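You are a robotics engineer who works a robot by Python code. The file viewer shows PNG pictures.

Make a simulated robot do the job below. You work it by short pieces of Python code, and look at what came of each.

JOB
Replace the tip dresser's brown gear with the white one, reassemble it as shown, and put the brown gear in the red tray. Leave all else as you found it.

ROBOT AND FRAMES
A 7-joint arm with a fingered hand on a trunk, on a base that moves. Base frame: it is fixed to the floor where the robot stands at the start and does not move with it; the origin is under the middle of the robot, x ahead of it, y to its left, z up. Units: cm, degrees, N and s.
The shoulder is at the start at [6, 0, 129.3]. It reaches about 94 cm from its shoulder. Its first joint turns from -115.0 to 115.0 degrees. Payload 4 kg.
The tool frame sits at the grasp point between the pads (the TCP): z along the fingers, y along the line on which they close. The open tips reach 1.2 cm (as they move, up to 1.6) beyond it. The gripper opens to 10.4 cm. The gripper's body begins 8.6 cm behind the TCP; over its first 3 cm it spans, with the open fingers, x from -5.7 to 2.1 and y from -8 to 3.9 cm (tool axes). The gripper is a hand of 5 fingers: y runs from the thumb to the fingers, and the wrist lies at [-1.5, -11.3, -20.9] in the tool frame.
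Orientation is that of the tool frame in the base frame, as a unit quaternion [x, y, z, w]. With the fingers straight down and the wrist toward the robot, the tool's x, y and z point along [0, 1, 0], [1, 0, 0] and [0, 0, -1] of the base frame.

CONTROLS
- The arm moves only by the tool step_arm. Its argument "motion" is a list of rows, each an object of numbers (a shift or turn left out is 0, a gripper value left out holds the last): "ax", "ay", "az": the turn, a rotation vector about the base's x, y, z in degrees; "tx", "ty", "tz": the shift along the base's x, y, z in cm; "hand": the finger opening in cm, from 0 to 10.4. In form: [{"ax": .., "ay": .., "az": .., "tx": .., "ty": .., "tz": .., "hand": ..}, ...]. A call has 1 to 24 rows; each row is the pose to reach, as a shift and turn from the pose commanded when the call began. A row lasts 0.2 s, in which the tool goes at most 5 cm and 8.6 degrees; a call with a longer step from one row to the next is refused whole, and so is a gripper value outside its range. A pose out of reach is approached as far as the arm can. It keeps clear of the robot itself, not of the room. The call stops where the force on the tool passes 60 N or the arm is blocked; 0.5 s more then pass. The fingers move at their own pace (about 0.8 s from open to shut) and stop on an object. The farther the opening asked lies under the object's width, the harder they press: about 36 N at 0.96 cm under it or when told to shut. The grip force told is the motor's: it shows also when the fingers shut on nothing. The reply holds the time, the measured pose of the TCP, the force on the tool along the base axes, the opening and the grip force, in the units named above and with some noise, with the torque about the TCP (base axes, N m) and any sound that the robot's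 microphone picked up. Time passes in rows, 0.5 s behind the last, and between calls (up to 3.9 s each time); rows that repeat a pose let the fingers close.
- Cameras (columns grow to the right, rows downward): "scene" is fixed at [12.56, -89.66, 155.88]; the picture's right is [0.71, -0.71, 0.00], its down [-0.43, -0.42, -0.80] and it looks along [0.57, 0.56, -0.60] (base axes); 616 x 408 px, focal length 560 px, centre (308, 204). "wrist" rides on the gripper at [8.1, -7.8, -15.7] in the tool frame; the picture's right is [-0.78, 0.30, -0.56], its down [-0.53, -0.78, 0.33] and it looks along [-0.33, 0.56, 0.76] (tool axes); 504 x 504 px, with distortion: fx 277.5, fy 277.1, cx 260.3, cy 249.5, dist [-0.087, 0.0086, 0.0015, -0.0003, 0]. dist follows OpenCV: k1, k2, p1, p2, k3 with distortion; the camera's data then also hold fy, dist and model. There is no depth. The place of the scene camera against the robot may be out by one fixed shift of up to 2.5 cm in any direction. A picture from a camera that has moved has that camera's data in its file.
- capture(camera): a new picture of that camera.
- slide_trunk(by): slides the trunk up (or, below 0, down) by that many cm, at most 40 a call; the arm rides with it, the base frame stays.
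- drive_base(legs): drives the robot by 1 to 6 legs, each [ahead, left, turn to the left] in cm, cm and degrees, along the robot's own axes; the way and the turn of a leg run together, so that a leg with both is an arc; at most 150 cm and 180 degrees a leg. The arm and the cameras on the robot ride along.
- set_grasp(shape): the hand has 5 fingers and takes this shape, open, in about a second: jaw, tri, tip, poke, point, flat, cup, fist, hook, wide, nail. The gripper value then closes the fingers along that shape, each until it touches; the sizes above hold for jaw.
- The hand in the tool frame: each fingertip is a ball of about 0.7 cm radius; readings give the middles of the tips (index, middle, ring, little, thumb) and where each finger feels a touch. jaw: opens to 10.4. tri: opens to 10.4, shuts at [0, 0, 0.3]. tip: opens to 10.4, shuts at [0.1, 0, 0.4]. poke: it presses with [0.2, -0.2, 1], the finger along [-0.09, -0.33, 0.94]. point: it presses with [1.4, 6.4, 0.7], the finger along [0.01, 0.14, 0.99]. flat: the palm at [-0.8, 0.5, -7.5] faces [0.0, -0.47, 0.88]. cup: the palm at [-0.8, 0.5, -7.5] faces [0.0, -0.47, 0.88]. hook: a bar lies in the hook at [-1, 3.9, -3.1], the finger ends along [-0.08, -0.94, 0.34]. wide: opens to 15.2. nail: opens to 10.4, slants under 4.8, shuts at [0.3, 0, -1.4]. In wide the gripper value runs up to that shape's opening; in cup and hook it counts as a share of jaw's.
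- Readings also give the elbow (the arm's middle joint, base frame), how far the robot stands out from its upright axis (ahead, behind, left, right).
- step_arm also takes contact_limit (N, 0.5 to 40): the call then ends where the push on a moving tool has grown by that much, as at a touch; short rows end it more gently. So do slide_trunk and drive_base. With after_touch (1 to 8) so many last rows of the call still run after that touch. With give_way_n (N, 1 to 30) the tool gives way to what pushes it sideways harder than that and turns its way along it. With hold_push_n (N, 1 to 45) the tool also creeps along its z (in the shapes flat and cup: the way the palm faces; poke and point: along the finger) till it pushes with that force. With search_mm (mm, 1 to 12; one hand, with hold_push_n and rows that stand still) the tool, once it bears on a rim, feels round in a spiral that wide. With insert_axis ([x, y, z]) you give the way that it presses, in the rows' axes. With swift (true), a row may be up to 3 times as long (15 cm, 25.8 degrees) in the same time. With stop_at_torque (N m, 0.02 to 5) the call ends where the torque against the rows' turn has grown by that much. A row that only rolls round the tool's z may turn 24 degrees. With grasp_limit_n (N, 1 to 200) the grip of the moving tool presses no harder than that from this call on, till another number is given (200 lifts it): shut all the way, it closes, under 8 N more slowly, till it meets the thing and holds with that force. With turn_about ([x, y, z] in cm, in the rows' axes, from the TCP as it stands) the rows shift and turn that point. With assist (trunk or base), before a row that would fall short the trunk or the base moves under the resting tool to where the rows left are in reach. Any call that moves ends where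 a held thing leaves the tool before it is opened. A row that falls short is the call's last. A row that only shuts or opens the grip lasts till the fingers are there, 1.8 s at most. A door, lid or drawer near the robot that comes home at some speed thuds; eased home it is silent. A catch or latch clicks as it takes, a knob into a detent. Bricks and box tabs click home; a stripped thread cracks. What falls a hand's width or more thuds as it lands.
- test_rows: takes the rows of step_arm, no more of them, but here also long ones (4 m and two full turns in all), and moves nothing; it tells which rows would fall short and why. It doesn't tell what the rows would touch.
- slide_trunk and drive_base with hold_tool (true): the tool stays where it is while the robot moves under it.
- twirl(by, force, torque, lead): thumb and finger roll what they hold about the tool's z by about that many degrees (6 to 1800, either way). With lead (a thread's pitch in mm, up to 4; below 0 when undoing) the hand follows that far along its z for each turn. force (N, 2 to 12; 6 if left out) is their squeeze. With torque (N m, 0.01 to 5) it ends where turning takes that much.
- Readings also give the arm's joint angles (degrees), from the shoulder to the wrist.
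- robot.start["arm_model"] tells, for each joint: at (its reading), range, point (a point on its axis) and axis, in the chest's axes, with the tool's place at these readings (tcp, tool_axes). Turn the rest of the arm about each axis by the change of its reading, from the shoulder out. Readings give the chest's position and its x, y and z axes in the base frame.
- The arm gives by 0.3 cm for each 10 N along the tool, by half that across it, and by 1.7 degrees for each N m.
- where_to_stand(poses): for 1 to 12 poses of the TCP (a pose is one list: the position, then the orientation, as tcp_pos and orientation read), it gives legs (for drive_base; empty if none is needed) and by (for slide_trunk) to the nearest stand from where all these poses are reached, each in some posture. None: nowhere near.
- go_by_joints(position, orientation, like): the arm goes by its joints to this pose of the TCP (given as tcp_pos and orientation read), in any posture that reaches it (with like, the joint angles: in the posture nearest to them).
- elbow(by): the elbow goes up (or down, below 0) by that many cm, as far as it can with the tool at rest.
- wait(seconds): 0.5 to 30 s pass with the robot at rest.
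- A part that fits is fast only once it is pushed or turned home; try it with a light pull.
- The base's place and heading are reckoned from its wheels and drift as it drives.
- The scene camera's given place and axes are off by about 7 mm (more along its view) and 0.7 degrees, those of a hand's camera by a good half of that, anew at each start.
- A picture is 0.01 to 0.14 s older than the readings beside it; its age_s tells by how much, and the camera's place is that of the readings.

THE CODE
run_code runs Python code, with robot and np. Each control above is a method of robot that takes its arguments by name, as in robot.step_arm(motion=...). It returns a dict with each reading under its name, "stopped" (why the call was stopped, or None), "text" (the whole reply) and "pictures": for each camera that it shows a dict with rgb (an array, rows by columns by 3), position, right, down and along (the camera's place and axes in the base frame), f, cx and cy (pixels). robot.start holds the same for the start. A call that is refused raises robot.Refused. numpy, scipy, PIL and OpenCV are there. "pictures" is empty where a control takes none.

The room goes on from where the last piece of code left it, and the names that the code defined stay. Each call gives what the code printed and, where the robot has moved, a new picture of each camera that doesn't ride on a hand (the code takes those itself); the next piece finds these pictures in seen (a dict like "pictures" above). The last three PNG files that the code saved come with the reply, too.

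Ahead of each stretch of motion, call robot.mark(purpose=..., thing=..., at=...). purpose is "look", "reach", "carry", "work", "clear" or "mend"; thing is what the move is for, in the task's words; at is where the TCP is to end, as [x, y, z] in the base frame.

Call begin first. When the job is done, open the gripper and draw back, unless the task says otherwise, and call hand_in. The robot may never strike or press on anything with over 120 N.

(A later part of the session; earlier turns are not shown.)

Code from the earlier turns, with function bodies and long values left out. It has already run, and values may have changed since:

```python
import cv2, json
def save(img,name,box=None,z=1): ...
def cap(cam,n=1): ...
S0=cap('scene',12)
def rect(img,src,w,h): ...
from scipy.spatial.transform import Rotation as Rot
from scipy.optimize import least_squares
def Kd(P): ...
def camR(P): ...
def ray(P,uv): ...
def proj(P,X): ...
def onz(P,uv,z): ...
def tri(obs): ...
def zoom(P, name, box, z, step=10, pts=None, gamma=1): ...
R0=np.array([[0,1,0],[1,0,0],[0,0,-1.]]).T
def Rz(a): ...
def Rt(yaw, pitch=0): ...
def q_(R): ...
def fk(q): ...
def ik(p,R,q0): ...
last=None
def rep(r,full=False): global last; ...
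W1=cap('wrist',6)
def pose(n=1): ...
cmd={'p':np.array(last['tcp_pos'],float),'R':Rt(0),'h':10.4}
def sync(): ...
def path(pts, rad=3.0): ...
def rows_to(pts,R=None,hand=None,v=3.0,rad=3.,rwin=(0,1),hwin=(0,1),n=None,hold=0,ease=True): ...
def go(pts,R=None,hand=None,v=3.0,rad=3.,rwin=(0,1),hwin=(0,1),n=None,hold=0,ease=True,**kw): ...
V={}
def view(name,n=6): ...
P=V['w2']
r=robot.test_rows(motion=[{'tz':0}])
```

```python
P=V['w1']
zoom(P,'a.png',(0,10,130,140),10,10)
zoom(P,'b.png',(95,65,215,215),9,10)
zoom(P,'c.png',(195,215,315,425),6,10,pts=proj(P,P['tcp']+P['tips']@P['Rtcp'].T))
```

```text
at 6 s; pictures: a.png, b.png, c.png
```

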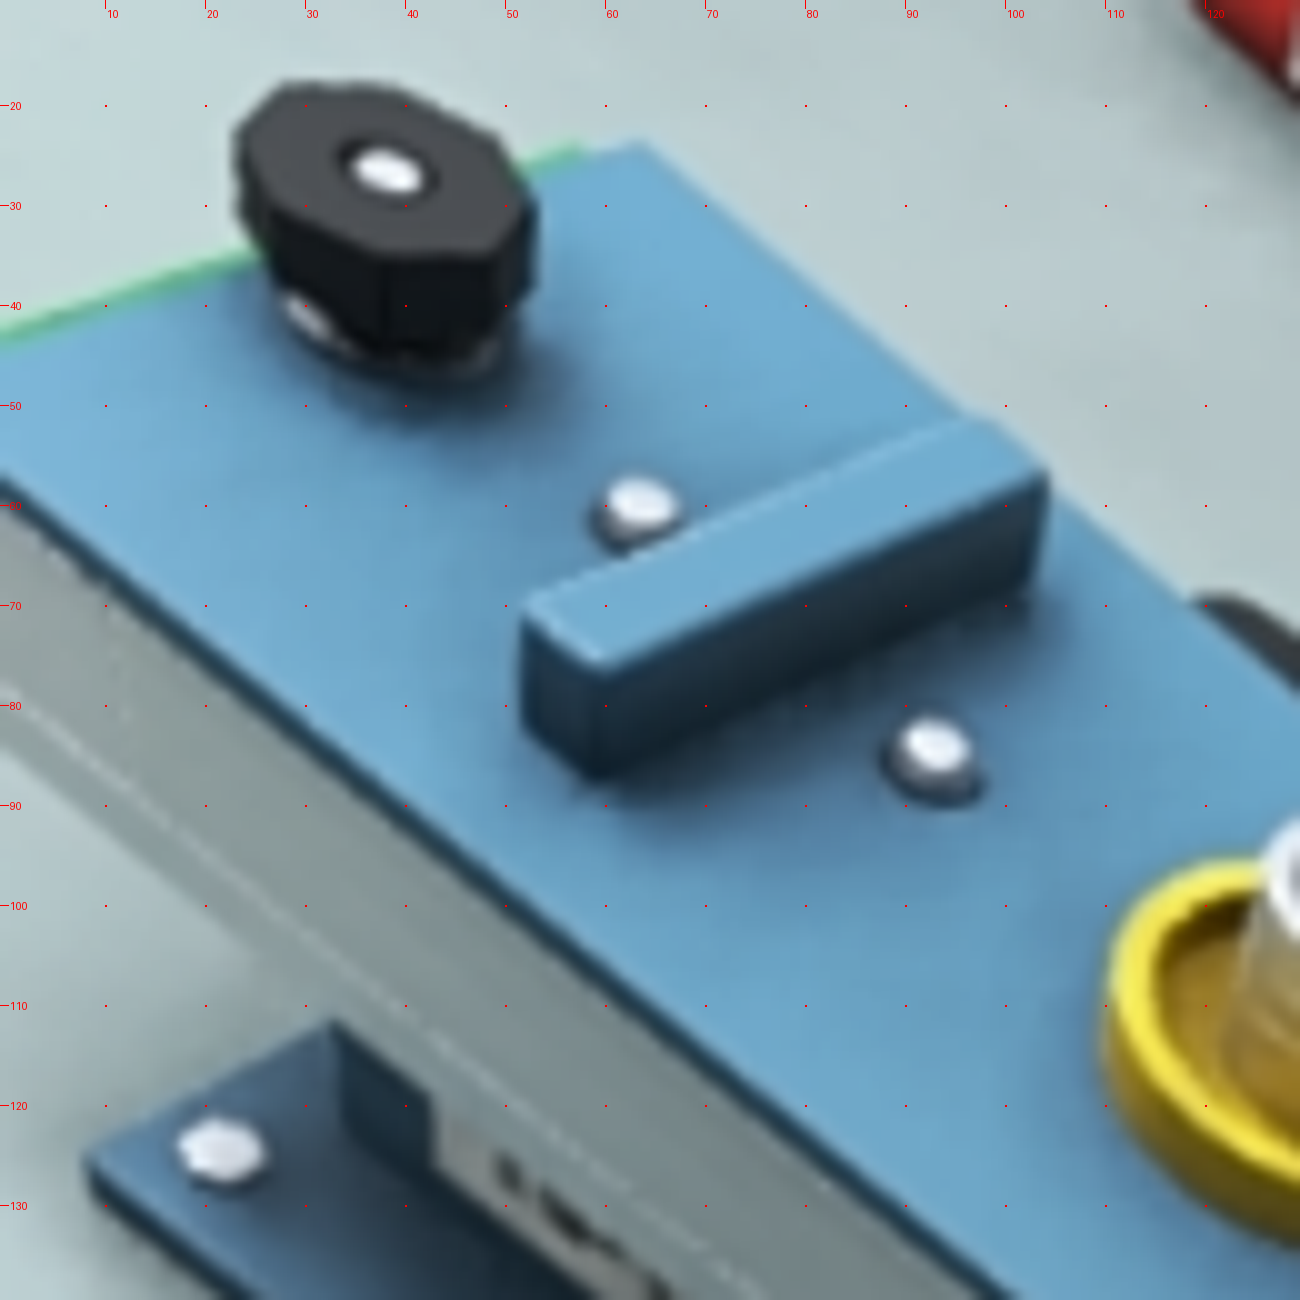

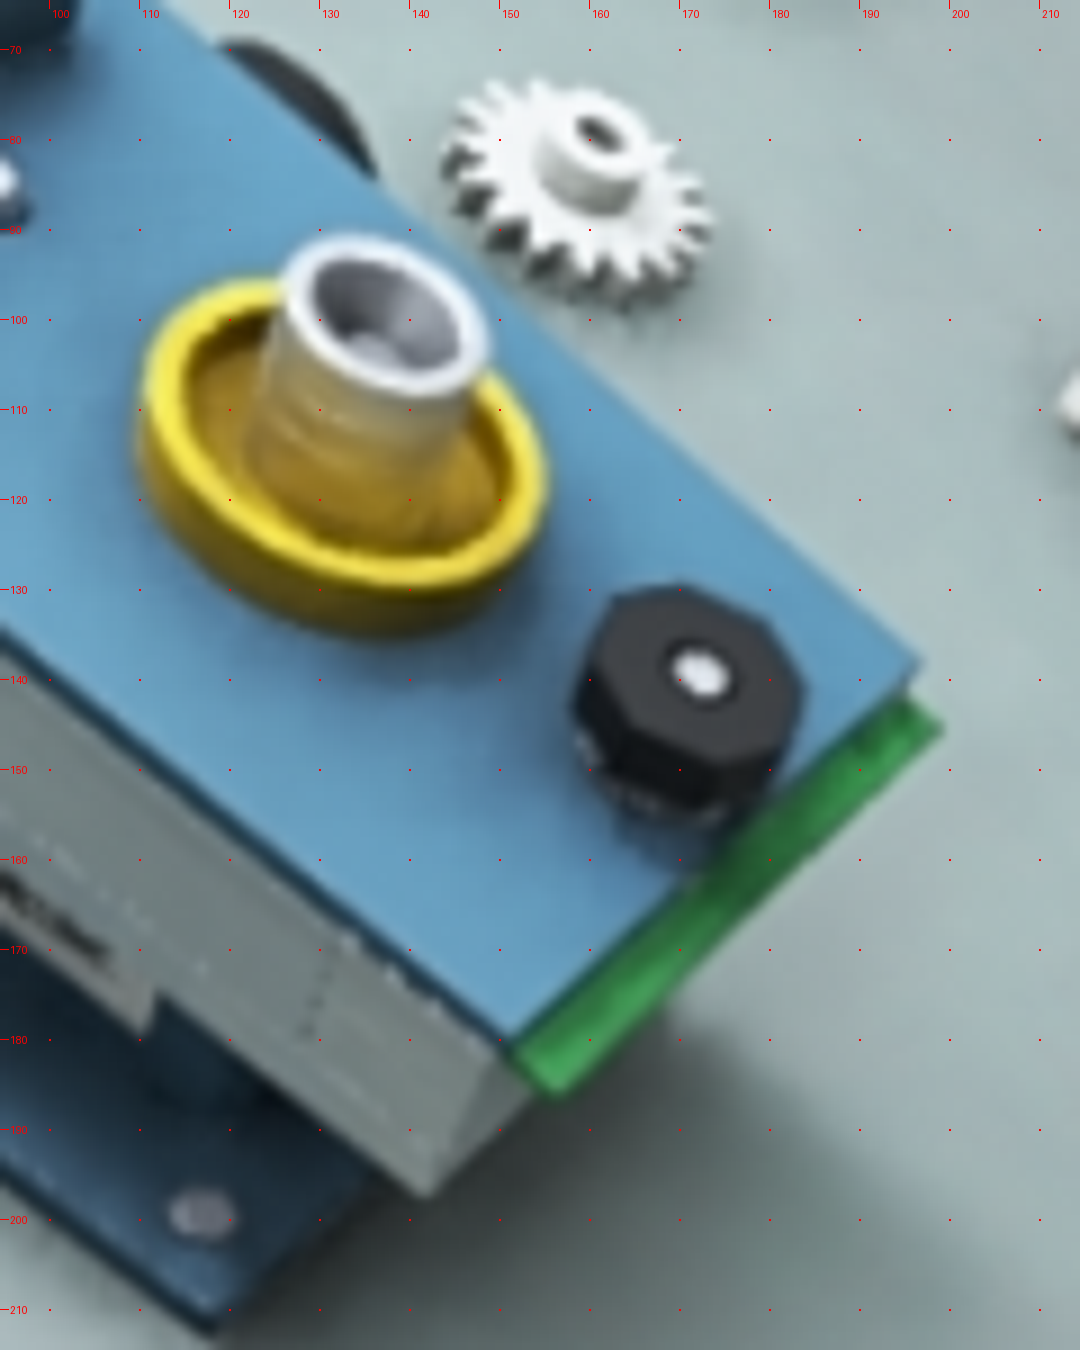

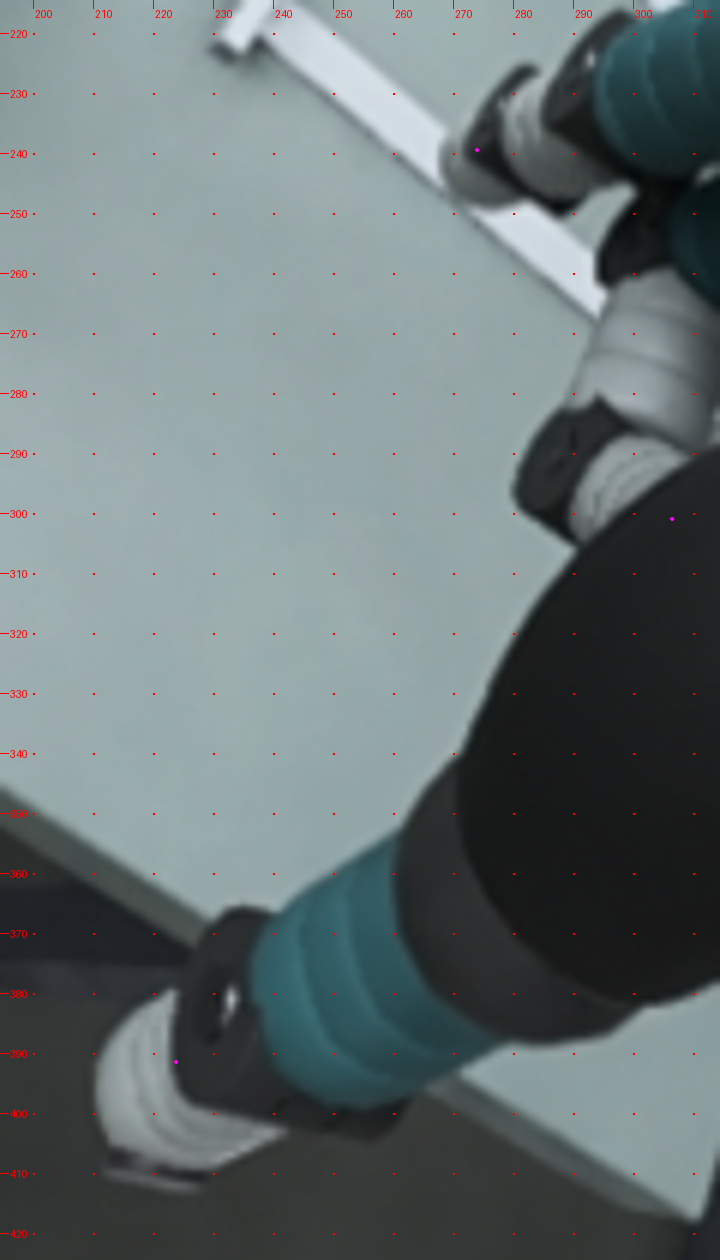

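```python
from scipy import ndimage as ndi
def blob(P,uv,r,dark=False,frac=.5,ch=None):
    img=P['fl'].mean(2) if ch is None else P['fl'][...,ch]
    z=8;u,v=uv;R=int(r*1.8+2)
    us=u+np.arange(-R*z,R*z+1)/z; vs=v+np.arange(-R*z,R*z+1)/z
    U,Vv=np.meshgrid(us,vs); a=ndi.map_coordinates(img,[Vv,U],order=3,mode='nearest')
    if dark:a=-a
    d=np.hypot(U-u,Vv-v); hi=np.percentile(a[d<r*.6],60); lo=np.percentile(a[(d>r*1.15)&(d<r*1.6)],50)
    m=a>lo+(hi-lo)*frac; lab,_=ndi.label(m); k=lab[R*z,R*z]
    m=lab==k
    return (round(U[m].mean(),2),round(Vv[m].mean(),2)),round(np.sqrt(m.sum()/np.pi)/z,2)
OBS={}  # (view,name)->(uv,sigma)
def ob(vn,name,uv,s=.3,r=None,**k):
    if r: 
        uv2,rr=blob(V[vn],uv,r,**k); print(vn,name,uv,'->',uv2,rr); uv=uv2
    OBS[(vn,name)]=(np.array(uv,float),s)
V['S']=S0; S0['nom']={k:np.array(S0[k]) for k in ('position','right','down','along')}
ob('w1','studL',(38.2,26.6),r=3);ob('w1','sh1',(63.6,59.5),r=3,frac=.65);ob('w1','sh2',(93.1,83.9),r=3,frac=.65);ob('w1','studR',(172.3,139.2),r=3)
ob('w1','boltNL',(21.6,124.5),.6);ob('w1','boltNR',(117,199.2),.6);ob('w1','gearhole',(161,79.2),r=2.2,dark=True)
ob('w1','covFR',(197,137.7),.5);ob('w1','gasFR',(199.4,145.3),.5);ob('w1','gasNR',(156.3,186.6),.5);ob('w1','sleeve',(137.3,99.6),.4)
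ob('w1','hNR',(59.3,75.7),.6);ob('w1','hFR',(104.3,56.8),.6);ob('w1','hNL',(51.6,70.2),.6)
ob('w2','sh1',(38,250.3),r=4.5,frac=.65);ob('w2','sh2',(93.3,265.5),r=4,frac=.65);ob('w2','studR',(219,293.2),r=3.4);ob('w2','sh3',(165.5,277.1),r=4.8)
ob('w2','boltNL',(7.2,320.4),.6);ob('w2','boltNR',(158.6,347.3),.6);ob('w2','gearhole',(127.7,153.9),r=3.2,dark=True)
ob('w2','covFR',(229,256.8),.5);ob('w2','gasFR',(232.4,261.3),.5);ob('w2','gasNR',(220.6,350.3),.5);ob('w2','sleeve',(167.6,275.1),.4)
ob('w2','hNR',(58.7,296),.6);ob('w2','hFR',(88.2,218.8),.6);ob('w2','hNL',(43,293),.6)
for n_,uv in dict(studL=(239.7,172),studR=(300.5,220.2),sh2=(263.4,197.8),sleeve=(281.3,199.6),boltNL=(228.6,232.3),boltNR=(274.3,275.3),hNR=(243.3,194.3),hFR=(273.4,181.6),gasNR=(285.8,250.7),gasFR=(330.4,227.6),covFR=(328.3,222),gearhole=(338.2,195)).items(): ob('S',n_,uv,.5)
TIPOBS=[('w2',0,(264.5,272.8)),('w2',4,(240.5,345)),('w1',4,(224,394.5)),('w1',0,(275.2,241.3))]
# nominal mount
MT=np.array([8.08,-7.66,-15.78]); MR=camR(V['w2'])@V['w2']['Rtcp']
CAL={'w':np.zeros(6),'S':np.zeros(6)}; LM={}; VP={}
def corr(P,x,xv=np.zeros(6),scene=False):
    Q=dict(P); Q.update(P['nom']); Rc=camR(Q)
    if scene:
        Q['position']=Q['position']+x[:3]; Rc=Rc@Rot.from_rotvec(np.radians(x[3:])).as_matrix()
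    else:
        Rtool=(MR.T@Rc).T
        Q['position']=Q['position']+Rtool@x[:3]+xv[:3]
        Rc=Rot.from_rotvec(np.radians(x[3:])).as_matrix()@Rc@Rot.from_rotvec(np.radians(xv[3:])).as_matrix()
    Q['right'],Q['down'],Q['along']=Rc
    return Q
def toolcam(x):
    Q=dict(V['w2']); Q['position']=MT+x[:3]; Q['right'],Q['down'],Q['along']=Rot.from_rotvec(np.radians(x[3:])).as_matrix()@MR; return Q
def ba(verbose=True,sp=.05,sr=.08,stip=1.2):
    names=sorted({n for v,n in OBS if sum(1 for a,b in OBS if b==n)>=2}); views=sorted({v for v,n in OBS if v!='S'})
    X0=[LM[n] if n in LM else tri([(V[v],OBS[(v,m)][0]) for v,m in OBS if m==n])[0] for n in names]
    by={v:[(names.index(n),*OBS[(a,n)]) for a,n in OBS if a==v and n in names] for v in views+['S']}
    def f(x,ret=False):
        xw,xs=x[:6],x[6:12]; xv=x[12:12+6*len(views)].reshape(-1,6); X=x[12+6*len(views):].reshape(-1,3)
        res=[xw/np.r_[[.25]*3,[.3]*3],xs/np.r_[[1.5]*3,[.6]*3],(xv/np.r_[[sp]*3,[sr]*3]).ravel()]; o={}
        for i,v in enumerate(views+['S']):
            if not by[v]: continue
            Q=corr(V[v],xs,scene=True) if v=='S' else corr(V[v],xw,xv[i])
            e=proj(Q,X[[b[0] for b in by[v]]])-np.array([b[1] for b in by[v]]); res.append((e/np.array([b[2] for b in by[v]])[:,None]).ravel())
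            o[v]={names[b[0]]:ee.round(1).tolist() for b,ee in zip(by[v],e) if np.abs(ee).max()>max(.6,2*b[2])}
        Q=toolcam(xw)
        for v,i,uv in TIPOBS: res.append((proj(Q,V[v]['tips'][i])[0]-uv)/stip)
        if ret: return o,res[-len(TIPOBS):]
        return np.concatenate(res)
    x0=np.r_[CAL['w'],CAL['S'],np.concatenate([VP.get(v,np.zeros(6)) for v in views]),np.ravel(X0)]
    r=least_squares(f,x0,loss='soft_l1',f_scale=2); x=r.x; sd=np.sqrt(np.diag(np.linalg.inv(r.jac.T@r.jac)))
    CAL['w'],CAL['S']=x[:6],x[6:12]; k=12+6*len(views)
    for i,v in enumerate(views): VP[v]=x[12+6*i:18+6*i]
    for i,n in enumerate(names):
        LM[n]=x[k+3*i:k+3*i+3]
        if verbose: print(n,LM[n],sd[k+3*i:k+3*i+3])
    for v in V:
        V[v].update(corr(V[v],CAL['S'],scene=True) if v=='S' else corr(V[v],CAL['w'],VP.get(v,np.zeros(6))))
    print('cam',x[:6],sd[:6],'scene',x[6:12],'cost',r.cost,len(r.fun)); print(f(x,True))
    if verbose: print({v:VP[v] for v in views})
ba()
```

```text
w1 studL (38.2, 26.6) -> (np.float64(38.37), np.float64(26.74)) 2.34
w1 sh1 (63.6, 59.5) -> (np.float64(63.64), np.float64(59.78)) 2.35
w1 sh2 (93.1, 83.9) -> (np.float64(93.1), np.float64(84.17)) 2.4
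w1 studR (172.3, 139.2) -> (np.float64(172.45), np.float64(139.45)) 2.36
w1 gearhole (161, 79.2) -> (np.float64(161.07), np.float64(79.48)) 1.94
w2 sh1 (38, 250.3) -> (np.float64(38.21), np.float64(250.65)) 4.03
w2 sh2 (93.3, 265.5) -> (np.float64(93.52), np.float64(265.72)) 3.71
w2 studR (219, 293.2) -> (np.float64(219.08), np.float64(293.35)) 3.07
w2 sh3 (165.5, 277.1) -> (np.float64(165.71), np.float64(277.34)) 4.71
w2 gearhole (127.7, 153.9) -> (np.float64(127.68), np.float64(154.23)) 3.02
boltNL [ 60.93 -16.54  83.15] [0.14 0.17 0.27]
boltNR [ 59.26 -32.06  83.22] [0.12 0.14 0.23]
covFR [ 68.67 -36.31  92.74] [0.12 0.12 0.19]
gasFR [ 68.47 -37.1   92.06] [0.12 0.12 0.2 ]
gasNR [ 58.66 -36.05  92.05] [0.09 0.11 0.18]
gearhole [ 84.61 -24.1   84.06] [0.24 0.17 0.3 ]
hFR [ 68.61 -21.98  94.33] [0.14 0.13 0.22]
hNL [ 61.92 -20.27  94.35] [0.11 0.13 0.22]
hNR [ 61.81 -21.33  94.49] [0.11 0.12 0.2 ]
sh1 [ 65.47 -18.99  93.04] [0.12 0.13 0.22]
sh2 [ 65.01 -23.23  93.05] [0.11 0.12 0.2 ]
sleeve [ 64.39 -28.92  95.9 ] [0.1  0.11 0.18]
studL [ 65.86 -15.32  94.61] [0.39 0.36 0.41]
studR [ 63.79 -34.39  94.68] [0.09 0.1  0.17]
cam [ 0.05  0.13 -0.01 -0.1   0.07  0.02] [0.1  0.09 0.14 0.2  0.24 0.19] scene [-0.19  0.87 -1.24 -0.08 -0.15 -0.55] cost 5.0014227544761605 110
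({'w1': {}, 'w2': {}, 'S': {}}, [array([1.2 , 0.47]), array([-0.62, -0.55]), array([0.21, 0.08]), array([-0.6 ,  0.03])])
{'w1': array([-0.01,  0.01,  0.  , -0.  , -0.02, -0.  ]), 'w2': array([ 0.01, -0.01, -0.  ,  0.  ,  0.02, -0.01])}
at 6 s; pictures: none, as the robot has not moved
```

```python
_view=view
def view(name,n=6):
    P=_view(name,n); P.update(corr(P,CAL['w'])); return P
def tipsW(P): return P['tcp']+P['tips']@P['Rtcp'].T
def lms(P): return proj(P,np.array(list(LM.values())))
def circ(c,r,n=24): 
    a=np.arange(n)*2*np.pi/n; return np.array(c)+np.c_[r*np.cos(a),r*np.sin(a),0*a]
robot.mark(purpose='reach',thing='steel sleeve',at=[64.4,-28.9,95])
go([64.39,-28.92,99.3],Rt(-45),hand=3.6,hold=1)
P=view('w3'); print(P['tips'][[0,4]],P['Rtcp'].T@(P['nom']['position']-P['tcp']))
zoom(P,'a.png',(0,0,504,504),2.5,0,pts=np.r_[proj(P,tipsW(P)),lms(P)])
zoom(P,'b.png',(170,240,320,380),9,10,pts=np.r_[proj(P,tipsW(P)),lms(P)])
```

```text
t 7.9 pos [64.4, -28.81, 99.44] rot [ -0.17  -0.17 -44.97] F [-0.2, 0.5, -0.3] T [0.0, 0.04, -0.02] op 3.48 gf 0.0 stop None ["joints allow a turn about the tool's z of: [20.0, -50.0]"]
   err [0.01 0.11 0.14] [-0.21 -0.09  0.03] q [21.6, 42.8, -4.9, 128.8, 19.8, -28.0, 0.3]
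[[ 0.03  2.44  0.45]
 [-0.05 -2.61  0.26]] [  8.23  -7.71 -15.72]
at 8 s; pictures: scene, a.png, b.png
```

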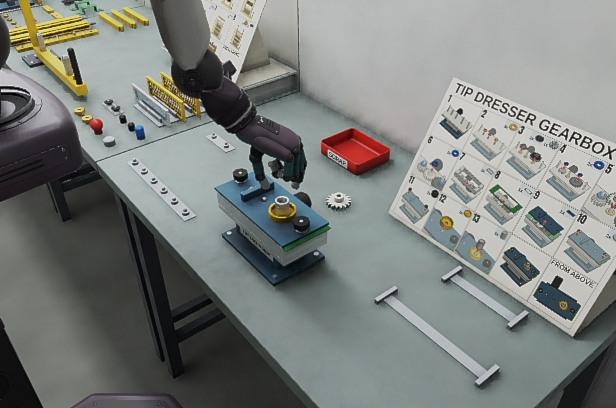

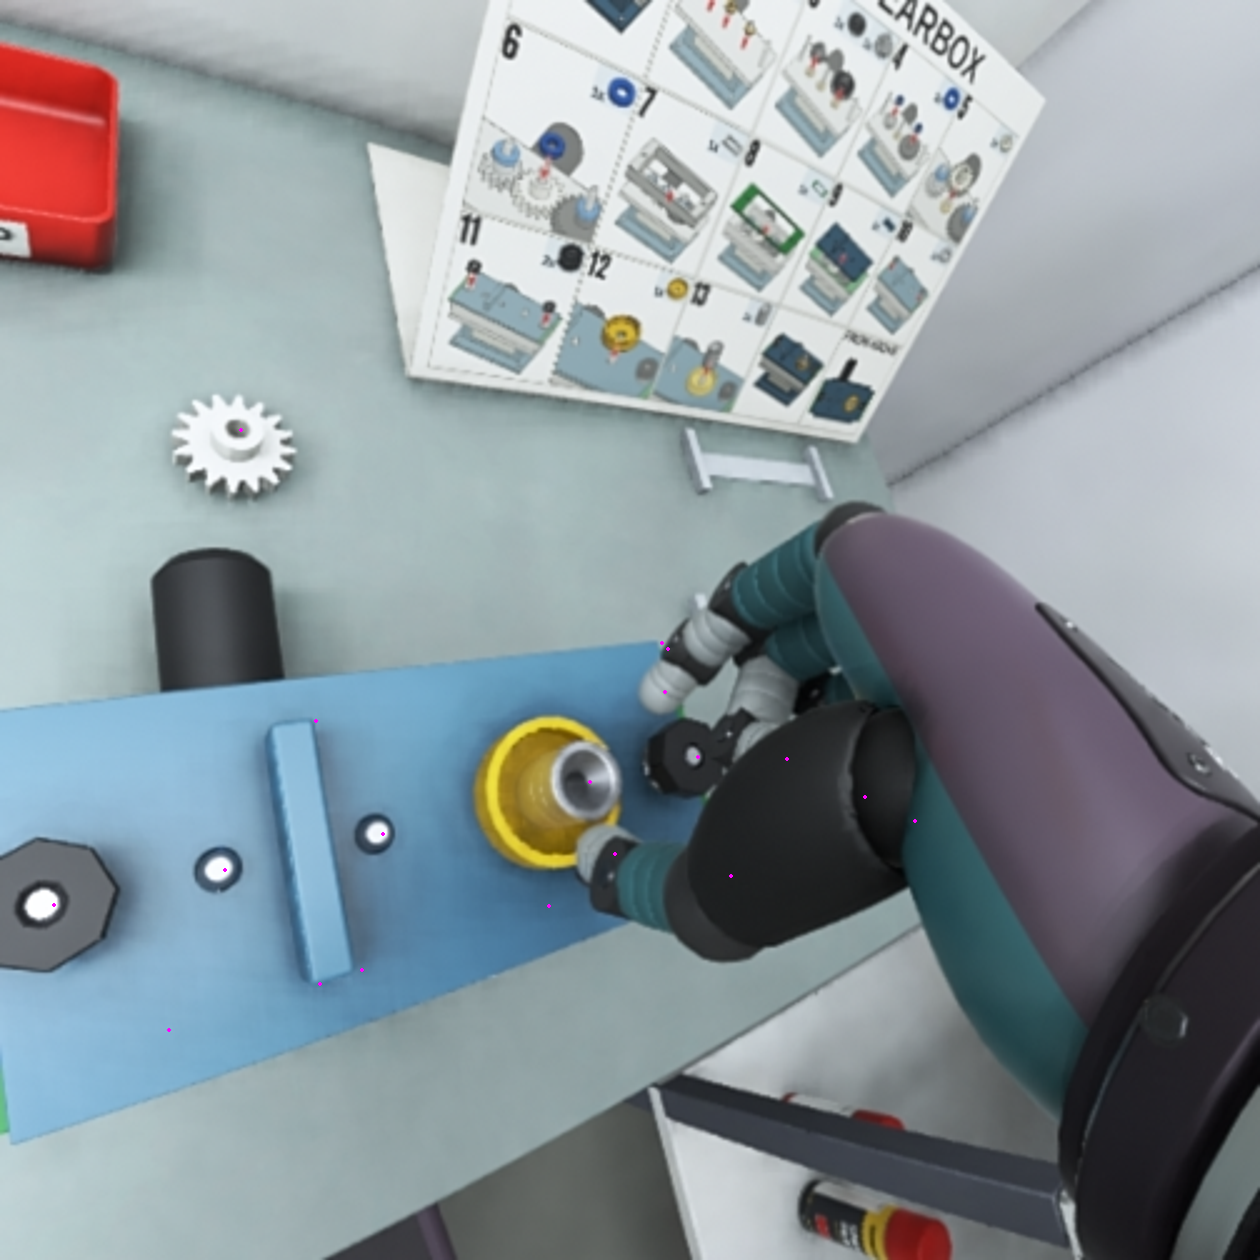

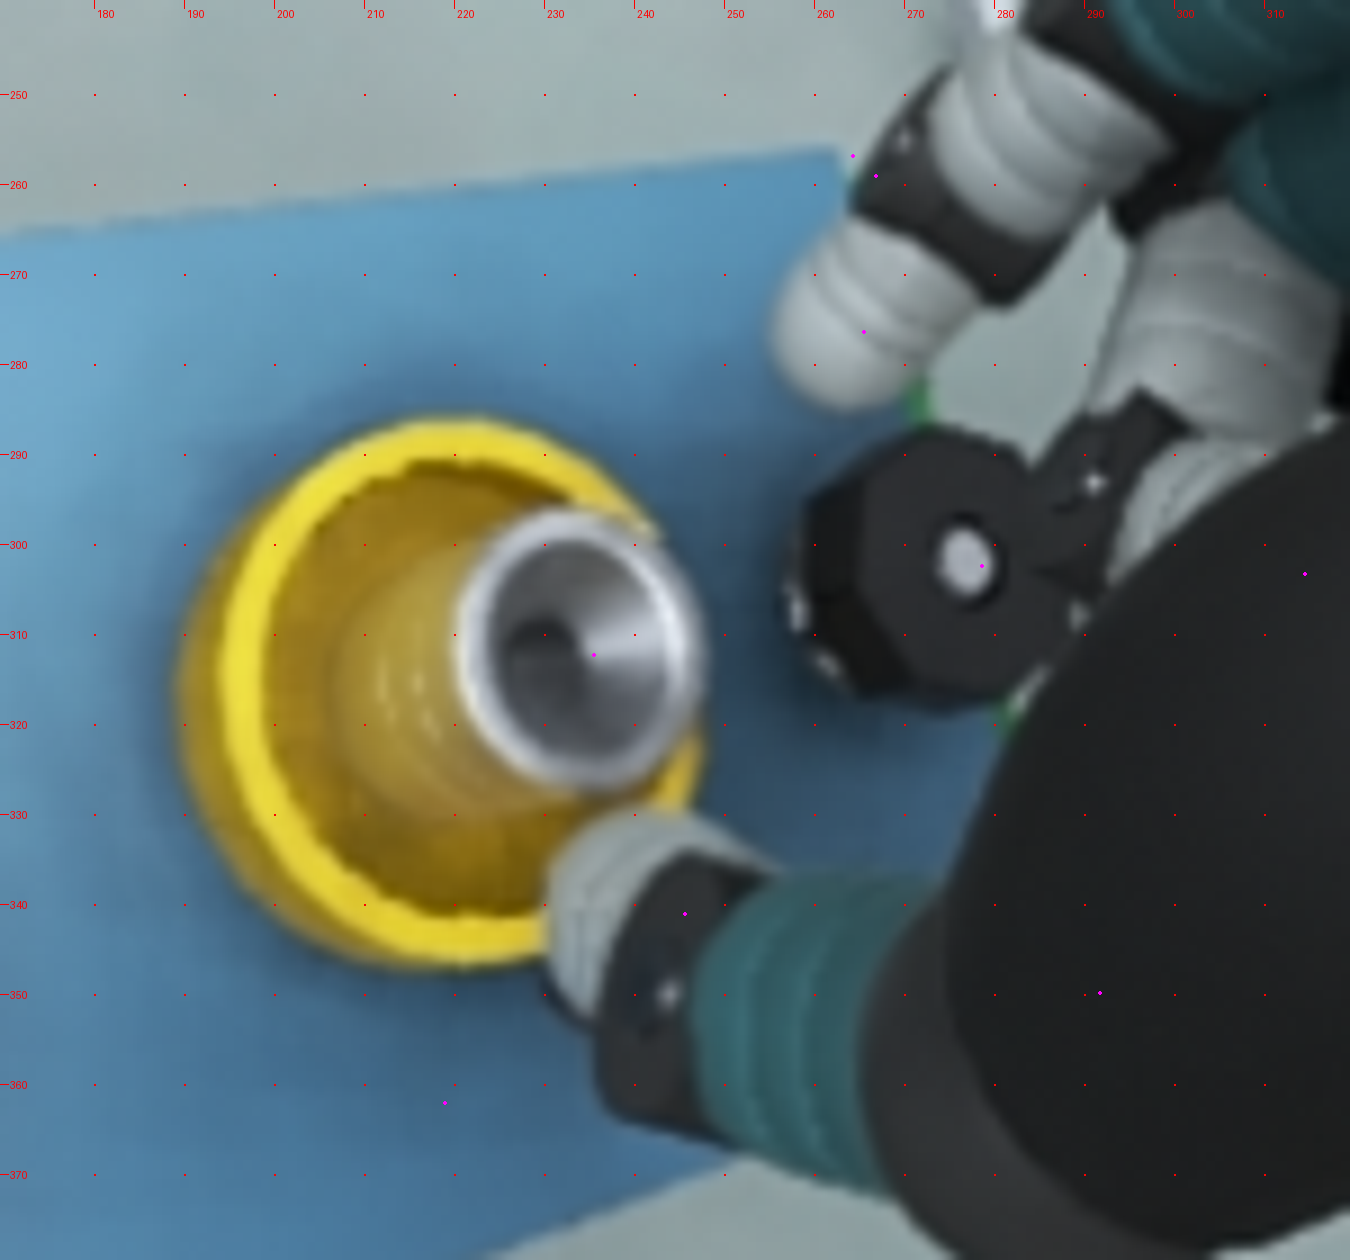

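```python
_b=blob
def blob(*a,**k):
    (u,v),r=_b(*a,**k); return (float(u),float(v)),float(r)
ob('w3','studL',(16.5,361),r=6.3);ob('w3','sh1',(86.5,347),r=4.8,frac=.65);ob('w3','sh2',(149.8,332.3),r=4.2,frac=.65);ob('w3','studR',(276.8,301.7),r=3.2)
ob('w3','gearhole',(94.5,171),r=3.6,dark=True);ob('w3','sleeve',(234,311.5),.4);ob('w3','covFR',(263,255.7),.5)
TIPOBS+=[('w3',0,(263.7,276.4)),('w3',4,(242,341.2))]
ba()
def tool_from_cam(P):
    Q=dict(P);Q.update(P.get('nom',{})); R=(MR.T@camR(Q)).T; return Q['position']-R@MT,R
for v in ['w1','w2','w3']:
    p,R=tool_from_cam(V[v]); print(v,p,V[v]['tcp'],Rot.from_matrix(R@R0.T).as_rotvec(degrees=True))
def circfit(P,c,r,inside_bright=None,ch=None,w=3,amin=0,amax=360,fitz=False,n=72,show=False):
    # fit a horizontal circle (z fixed) to the strongest edge near its projection
    img=P['fl'].mean(2) if ch is None else P['fl']@np.array(ch,float)
    c=np.array(c,float)
    for it in range(3):
        a=np.radians(np.linspace(amin,amax,n,endpoint=False)); d=np.c_[np.cos(a),np.sin(a),0*a]
        u=proj(P,c+r*d); nn=proj(P,c+(r+.01)*d)-u; nn/=np.linalg.norm(nn,axis=1)[:,None]
        t=np.arange(-w,w+.01,.1); G=u[:,None]+t[None,:,None]*nn[:,None]
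        pr=ndi.map_coordinates(img,[G[...,1],G[...,0]],order=3,mode='nearest'); g=np.gradient(pr,axis=1)
        g=np.abs(g) if inside_bright is None else (-g if inside_bright else g)
        k=g.argmax(1); e=G[np.arange(len(a)),k]; st=g.max(1); ok=(k>0)&(k<len(t)-1)&(st>.35*np.median(st))
        X=np.array([onz(P,x,c[2]) for x in e[ok]])
        f=least_squares(lambda x:np.hypot(X[:,0]-x[0],X[:,1]-x[1])-x[2],[c[0],c[1],r],loss='cauchy',f_scale=.02)
        c[:2]=f.x[:2];r=f.x[2];w=max(1.5,w*.7)
    return c,round(float(r),3),round(float(np.median(np.abs(f.fun))),3),int(ok.sum())
for v in ['w1','w2','w3']:
    print(v,'sleeve',circfit(V[v],LM['sleeve'],1.1,True,ch=[0,0,1]))
    for z in (93.5,93.8,94.1): print('   cup',circfit(V[v],[*LM['sleeve'][:2],z],2.3,True,ch=[1,0,0],w=2.5))
```

```text
w3 studL (16.5, 361) -> (16.35, 361.27) 6.31
w3 sh1 (86.5, 347) -> (86.92, 347.13) 4.86
w3 sh2 (149.8, 332.3) -> (150.49, 332.67) 4.08
w3 studR (276.8, 301.7) -> (276.86, 301.89) 3.01
w3 gearhole (94.5, 171) -> (94.32, 171.15) 3.98
boltNL [ 60.98 -16.44  83.05] [0.11 0.14 0.22]
boltNR [ 59.33 -32.01  83.1 ] [0.1  0.12 0.19]
covFR [ 68.79 -36.28  92.65] [0.08 0.09 0.15]
gasFR [ 68.57 -37.06  91.98] [0.1  0.09 0.16]
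gasNR [ 58.73 -36.02  91.95] [0.08 0.09 0.14]
gearhole [ 84.68 -24.01  84.03] [0.15 0.12 0.22]
hFR [ 68.67 -21.91  94.27] [0.11 0.1  0.18]
hNL [ 61.96 -20.21  94.3 ] [0.09 0.1  0.18]
hNR [ 61.86 -21.26  94.44] [0.08 0.1  0.17]
sh1 [ 65.53 -18.9   92.98] [0.08 0.1  0.16]
sh2 [ 65.08 -23.16  92.98] [0.07 0.09 0.14]
sleeve [ 64.45 -28.88  95.84] [0.06 0.08 0.13]
studL [ 65.94 -15.17  94.51] [0.08 0.11 0.17]
studR [ 63.87 -34.35  94.58] [0.06 0.08 0.13]
cam [ 0.01  0.13  0.01 -0.17  0.14  0.02] [0.09 0.08 0.13 0.18 0.21 0.17] scene [-0.2   0.55 -1.23 -0.15 -0.12 -0.66] cost 8.24746232017061 134
({'w1': {}, 'w2': {}, 'w3': {}, 'S': {}}, [array([1.24, 0.49]), array([-0.67, -0.48]), array([0.1 , 0.22]), array([-0.54,  0.04]), array([-0.55,  0.08]), array([0.63, 0.17])])
{'w1': array([-0.02,  0.  ,  0.01,  0.  , -0.01, -0.02]), 'w2': array([ 0.04,  0.04,  0.  , -0.04,  0.04, -0.02]), 'w3': array([-0.02, -0.04, -0.01,  0.02, -0.01,  0.03])}
w1 [ 46.35 -46.94 104.81] [ 46.35 -46.95 104.76] [ 0.03 -0.01  0.06]
w2 [ 61.05 -33.3  103.04] [ 61.04 -33.31 103.08] [  0.16   0.16 -21.76]
w3 [ 64.45 -28.65  99.37] [ 64.4  -28.81  99.44] [ -0.13  -0.03 -44.91]
w1 sleeve (array([ 64.47, -28.89,  95.84]), 1.269, 0.017, 72)
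   cup (array([ 64.76, -28.79,  93.5 ]), 2.554, 0.011, 60)
   cup (array([ 64.48, -28.9 ,  93.8 ]), 2.526, 0.011, 60)
   cup (array([ 64.19, -29.01,  94.1 ]), 2.497, 0.011, 60)
w2 sleeve (array([ 64.45, -28.9 ,  95.84]), 1.234, 0.008, 72)
   cup (array([ 64.56, -28.98,  93.5 ]), 2.541, 0.009, 72)
   cup (array([ 64.47, -28.91,  93.8 ]), 2.511, 0.009, 72)
   cup (array([ 64.38, -28.84,  94.1 ]), 2.481, 0.009, 72)
w3 sleeve (array([ 64.45, -28.9 ,  95.84]), 1.219, 0.017, 65)
   cup (array([ 64.45, -29.08,  93.5 ]), 2.556, 0.011, 65)
   cup (array([ 64.46, -28.92,  93.8 ]), 2.522, 0.008, 64)
   cup (array([ 64.46, -28.76,  94.1 ]), 2.485, 0.009, 64)
at 8 s; pictures: none, as the robot has not moved
```

```python
def here():
    r=robot.capture(camera='wrist'); return tool_from_cam(r['pictures']['wrist'])
def resync(rot=False):
    p,R=here(); cmd['p']=p
    if rot: cmd['R']=R
    return p,R
def st():
    p,R=here(); print('   here',p,Rot.from_matrix(R@cmd['R'].T).as_rotvec(degrees=True),'tips',np.array(last['fingertips'])[[0,4]].tolist()); return p
print(robot.capture(camera='wrist')['text']); st()
resync()
go([64.45,-28.9,95.3],v=2,contact_limit=6); st()
P=view('w4')
zoom(P,'a.png',(190,250,320,370),9,10,pts=np.r_[proj(P,tipsW(P)),lms(P)])
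```

```text
taken
   here [ 64.45 -28.65  99.37] [-0.13  0.03  0.09] tips [[0.03, 2.44, 0.45], [-0.05, -2.61, 0.26]]
t 10.0 pos [64.5, -29.09, 95.31] rot [ -0.17   0.   -44.97] F [0.6, -0.1, -0.7] T [0.0, -0.02, 0.04] op 3.48 gf 0.0 stop None ["joints allow a turn about the tool's z of: [30.0, -60.0]"]
   err [ 0.05 -0.19  0.01] [-0.15  0.06  0.03] q [23.6, 51.0, -3.3, 126.0, 17.3, -33.3, 2.5]
   here [ 64.33 -28.93  95.32] [-0.04  0.11  0.15] tips [[0.03, 2.44, 0.45], [-0.05, -2.61, 0.26]]
at 10 s; pictures: scene, a.png
```

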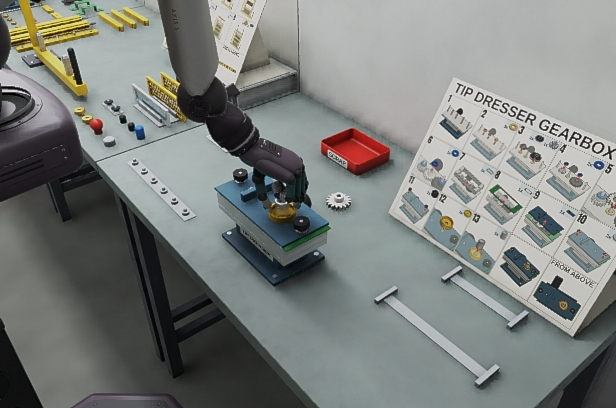

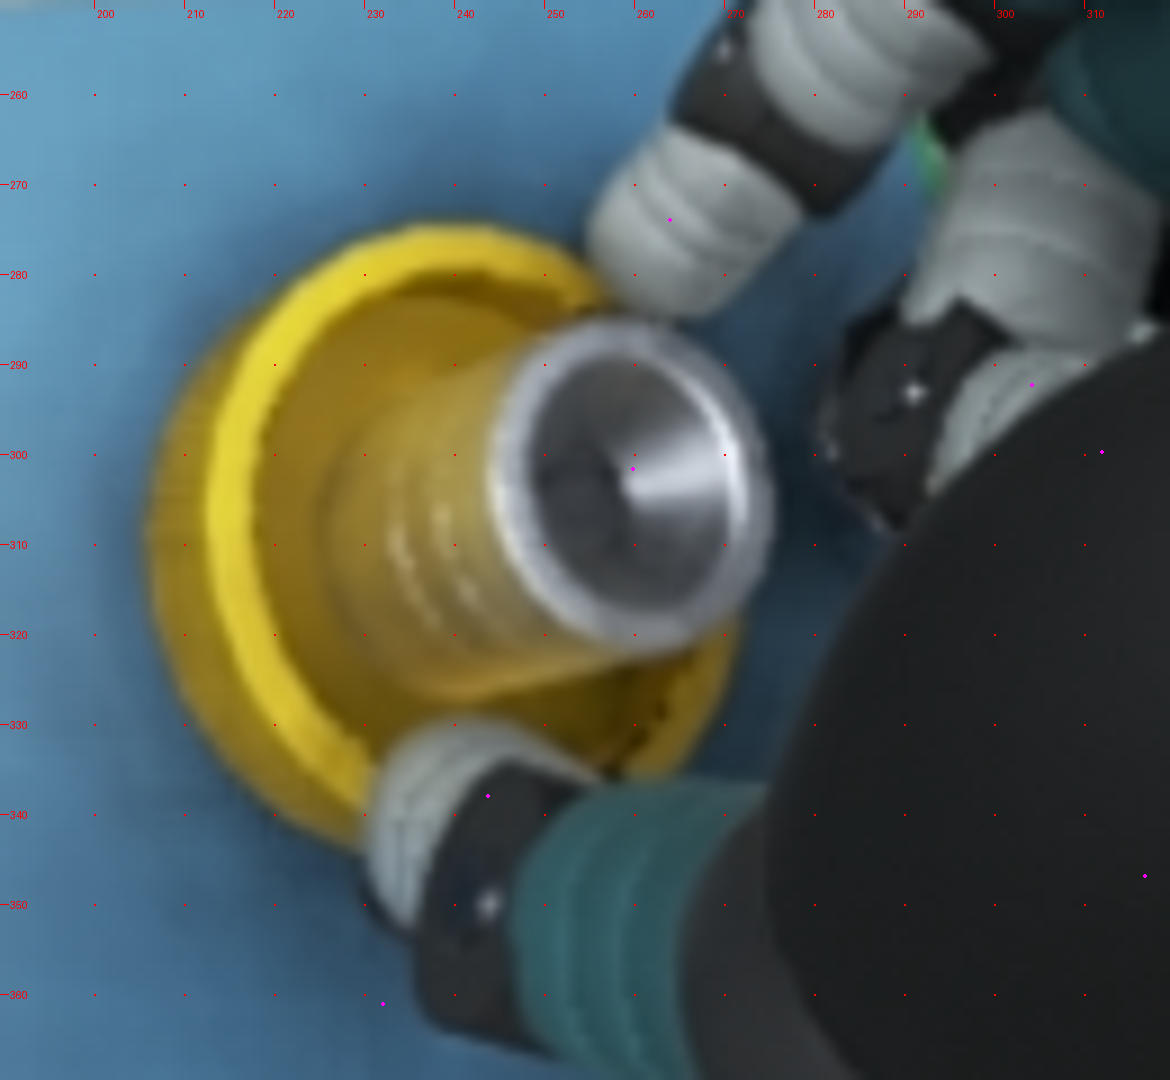

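```python
def tool_of(P):
    # tool pose from a corrected camera
    x=CAL['w']; Rm=Rot.from_rotvec(np.radians(x[3:])).as_matrix()@MR
    R=(Rm.T@camR(P)).T; return P['position']-R@(MT+x[:3]),R
LR={'studL':.29,'studR':.29,'sh1':.31,'sh2':.31,'gearhole':.42}
def auto(vn,names=None):
    P=V[vn]
    for n in (names or LR):
        uv=proj(P,LM[n])[0]; c=proj(P,circ(LM[n],LR[n],12)); rr=np.sqrt(cv2.contourArea(c.astype(np.float32))/3.0)
        if uv.min()<rr+1 or uv.max()>503-rr-1 or (LM[n]-P['position'])@P['along']<3: continue
        try:
            # coarse search for the blob
            img=P['fl'].mean(2)*(-1 if n=='gearhole' else 1); g=ndi.gaussian_filter(img,rr*.6)-ndi.gaussian_filter(img,rr*1.3)
            u0,v0=np.round(uv).astype(int); w=6; sub=g[max(0,v0-w):v0+w+1,max(0,u0-w):u0+w+1]; k=np.unravel_index(sub.argmax(),sub.shape)
            u1=(max(0,u0-w)+k[1],max(0,v0-w)+k[0])
            u2,r2=blob(P,u1,rr,dark=(n=='gearhole'),frac=.65 if n.startswith('sh') else .5)
            ok=abs(r2/rr-1)<.22 and np.hypot(*(np.array(u2)-uv))<6
            print('   ',n,uv,u2,round(rr,2),r2,ok)
            if ok: OBS[(vn,n)]=(np.array(u2),.3)
        except Exception as e: print(n,e)
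auto('w4',['studL','sh1','sh2','gearhole'])
c=circfit(V['w4'],[64.4,-29,95.84],1.2,None,ch=[0,0,1]);print(c)
OBS[('w4','sleeve')]=(proj(V['w4'],c[0])[0],.4)
for v in ['w1','w2','w3']: OBS[(v,'sleeve')]=(proj(V[v],circfit(V[v],LM['sleeve'],1.2,True,ch=[0,0,1])[0])[0],.3)
ba(sp=.07,sr=.1)
for v in ['w1','w2','w3','w4']: print(v,tool_of(V[v])[0],V[v]['tcp'])
p,R=tool_of(V['w4']); print('sleeve in tool',R.T@(LM['sleeve']-p))
```

```text
sh1 [ 85.93 342.77] (85.26, 344.93) 6.02 5.93 True
    sh2 [162.   326.09] (161.46, 328.01) 4.97 4.74 True
    gearhole [ 95.97 148.72] (95.52, 149.73) 3.81 4.29 True
(array([ 64.35, -28.87,  95.84]), 1.257, 0.016, 72)
boltNL [ 60.93 -16.4   83.06] [0.11 0.14 0.23]
boltNR [ 59.28 -31.97  83.11] [0.1  0.12 0.19]
covFR [ 68.75 -36.24  92.66] [0.08 0.1  0.15]
gasFR [ 68.53 -37.02  91.98] [0.1  0.1  0.16]
gasNR [ 58.69 -35.99  91.97] [0.08 0.1  0.15]
gearhole [ 84.63 -23.96  84.02] [0.15 0.12 0.22]
hFR [ 68.63 -21.87  94.28] [0.11 0.1  0.18]
hNL [ 61.92 -20.17  94.31] [0.09 0.1  0.19]
hNR [ 61.82 -21.23  94.45] [0.08 0.1  0.17]
sh1 [ 65.48 -18.87  93.  ] [0.08 0.1  0.16]
sh2 [ 65.03 -23.13  92.99] [0.07 0.09 0.15]
sleeve [ 64.41 -28.86  95.89] [0.06 0.08 0.13]
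studL [ 65.89 -15.14  94.53] [0.08 0.1  0.17]
studR [ 63.84 -34.32  94.6 ] [0.06 0.09 0.13]
cam [ 0.02  0.14 -0.02 -0.13  0.18  0.06] [0.09 0.08 0.13 0.19 0.2  0.17] scene [-0.15  0.57 -1.17 -0.16 -0.18 -0.68] cost 8.058755679759177 148
({'w1': {}, 'w2': {}, 'w3': {}, 'w4': {}, 'S': {}}, [array([1.28, 0.52]), array([-0.65, -0.51]), array([0.1 , 0.12]), array([-0.48,  0.09]), array([-0.5 ,  0.12]), array([0.64, 0.15])])
{'w1': array([-0.03,  0.01,  0.02, -0.01, -0.01, -0.03]), 'w2': array([ 0.03,  0.06, -0.  , -0.03,  0.02, -0.03]), 'w3': array([-0.04, -0.03, -0.  ,  0.01, -0.04,  0.03]), 'w4': array([ 0.05, -0.03, -0.01,  0.02,  0.04, -0.  ])}
w1 [ 46.32 -46.93 104.82] [ 46.35 -46.95 104.76]
w2 [ 61.09 -33.23 103.03] [ 61.04 -33.31 103.08]
w3 [ 64.39 -28.68  99.36] [ 64.4  -28.81  99.44]
w4 [ 64.39 -28.97  95.31] [ 64.5  -29.09  95.31]
sleeve in tool [ 0.09 -0.06 -0.57]
at 10 s; pictures: none, as the robot has not moved
```

```python
cmd['p']=tool_of(V['w4'])[0]
def grip(h,lim=None,n=1,**kw):
    if lim: kw['grasp_limit_n']=lim
    r=rep(robot.step_arm(motion=[{'hand':h}]*n,**kw)); cmd['h']=h
    print('   tips',np.array(r['fingertips'])[[0,4]].tolist()); return r
robot.mark(purpose='reach',thing='steel sleeve',at=[64.4,-28.9,95.3])
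r=grip(0,12)
P=view('w5')
zoom(P,'a.png',(190,250,320,370),9,10,pts=np.r_[proj(toolcam(CAL['w']),P['tips'])])
```

```text
t 11.7 pos [64.4, -29.07, 95.25] rot [ -0.17   0.   -44.97] F [-0.1, -0.3, 0.2] T [0.01, -0.02, 0.0] op 1.91 gf 12.4 stop None ['mean force: [-0.23, -0.12, 0.22]', 'touch: [[0.09, 1.23, 0.32], -, -, -, [0.08, -1.18, 0.38]]', "joints allow a turn about the tool's z of: [30.0, -60.0]"]
   tips [[0.13, 1.61, 0.47], [-0.02, -1.7, 0.32]]
at 12 s; pictures: scene, a.png
```

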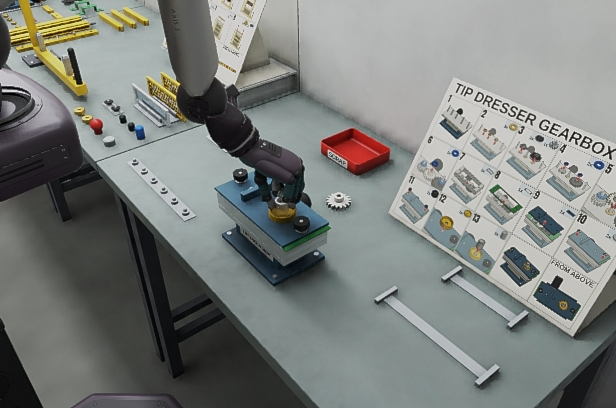

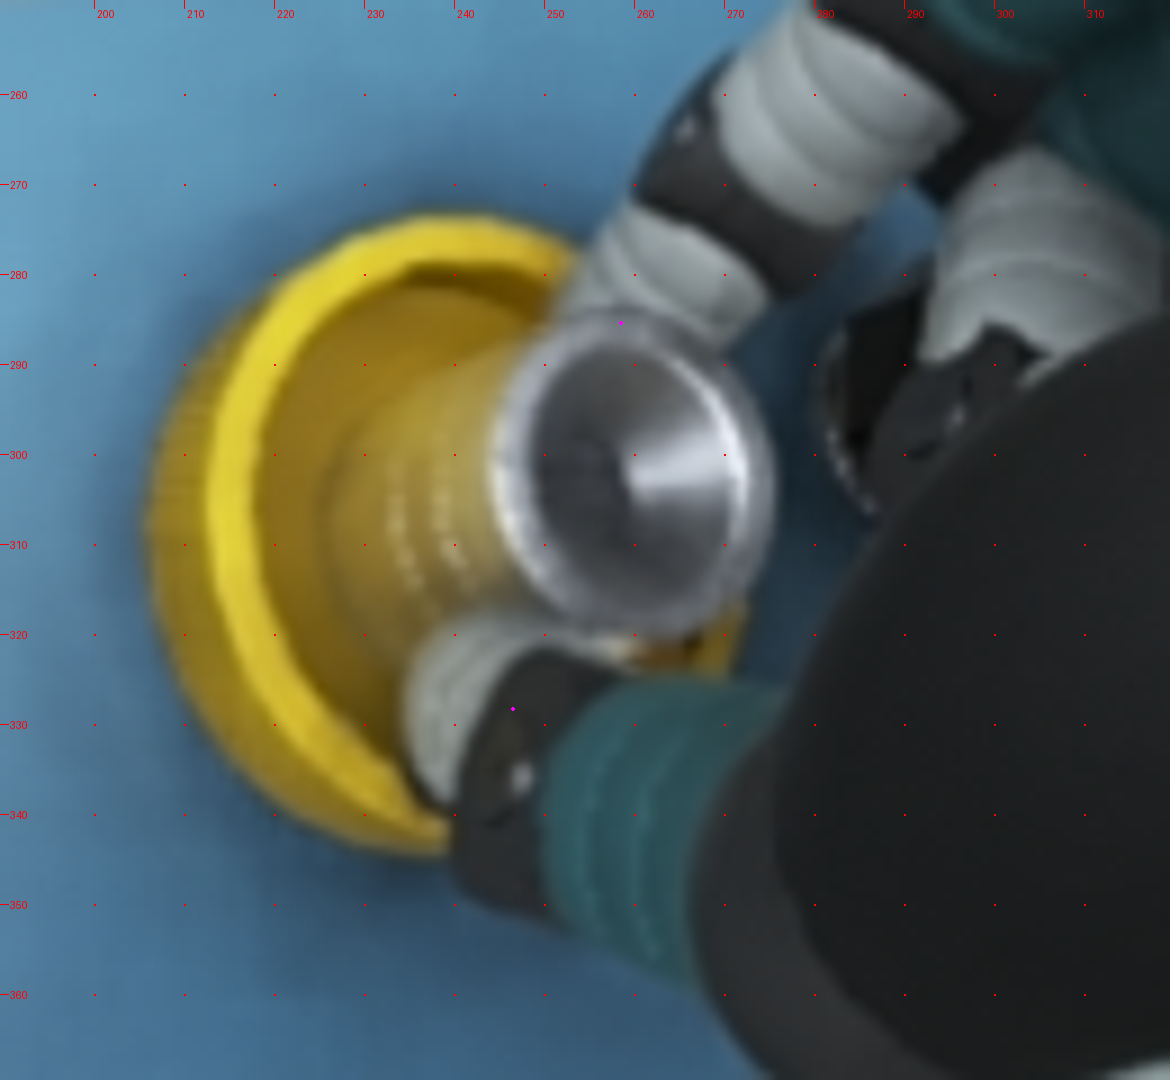

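```python
REC={}
REC['sleeve_pick']=(cmd['p'].copy(),cmd['R'].copy())
robot.mark(purpose='carry',thing='steel sleeve',at=[64.4,-29,99.5])
go(cmd['p']+[0,0,4.2],v=1.0,contact_limit=10)
P=view('w6')
zoom(P,'a.png',(170,250,320,380),8,10,pts=np.r_[proj(toolcam(CAL['w']),P['tips'])])
S=cap('scene',4); zoom(S,'b.png',(230,150,350,260),9)
```

```text
t 13.1 pos [64.46, -29.08, 96.04] rot [ -0.08  -0.25 -44.97] F [-1.1, -0.2, 3.3] T [0.03, -0.02, 0.0] op 1.76 gf 11.8 stop stopped in row 3: the force on the tool changed by as much as was asked; the commanded pose now lies on the row's line, as far along as the tool got ['touch: [[-0.02, 1.21, 0.43], -, -, -, [0.17, -1.14, 0.29]]', "joints allow a turn about the tool's z of: [30.0, -50.0]", "stopped in row 3: the force on the tool changed by as much as was asked; the commanded pose now lies on the row's line, as far along as the tool got"]
   err [ 0.07 -0.11 -3.47] [-0.17 -0.19  0.03] q [23.4, 49.6, -3.5, 126.6, 17.4, -32.8, 2.3]
at 13 s; pictures: scene, a.png, b.png
```

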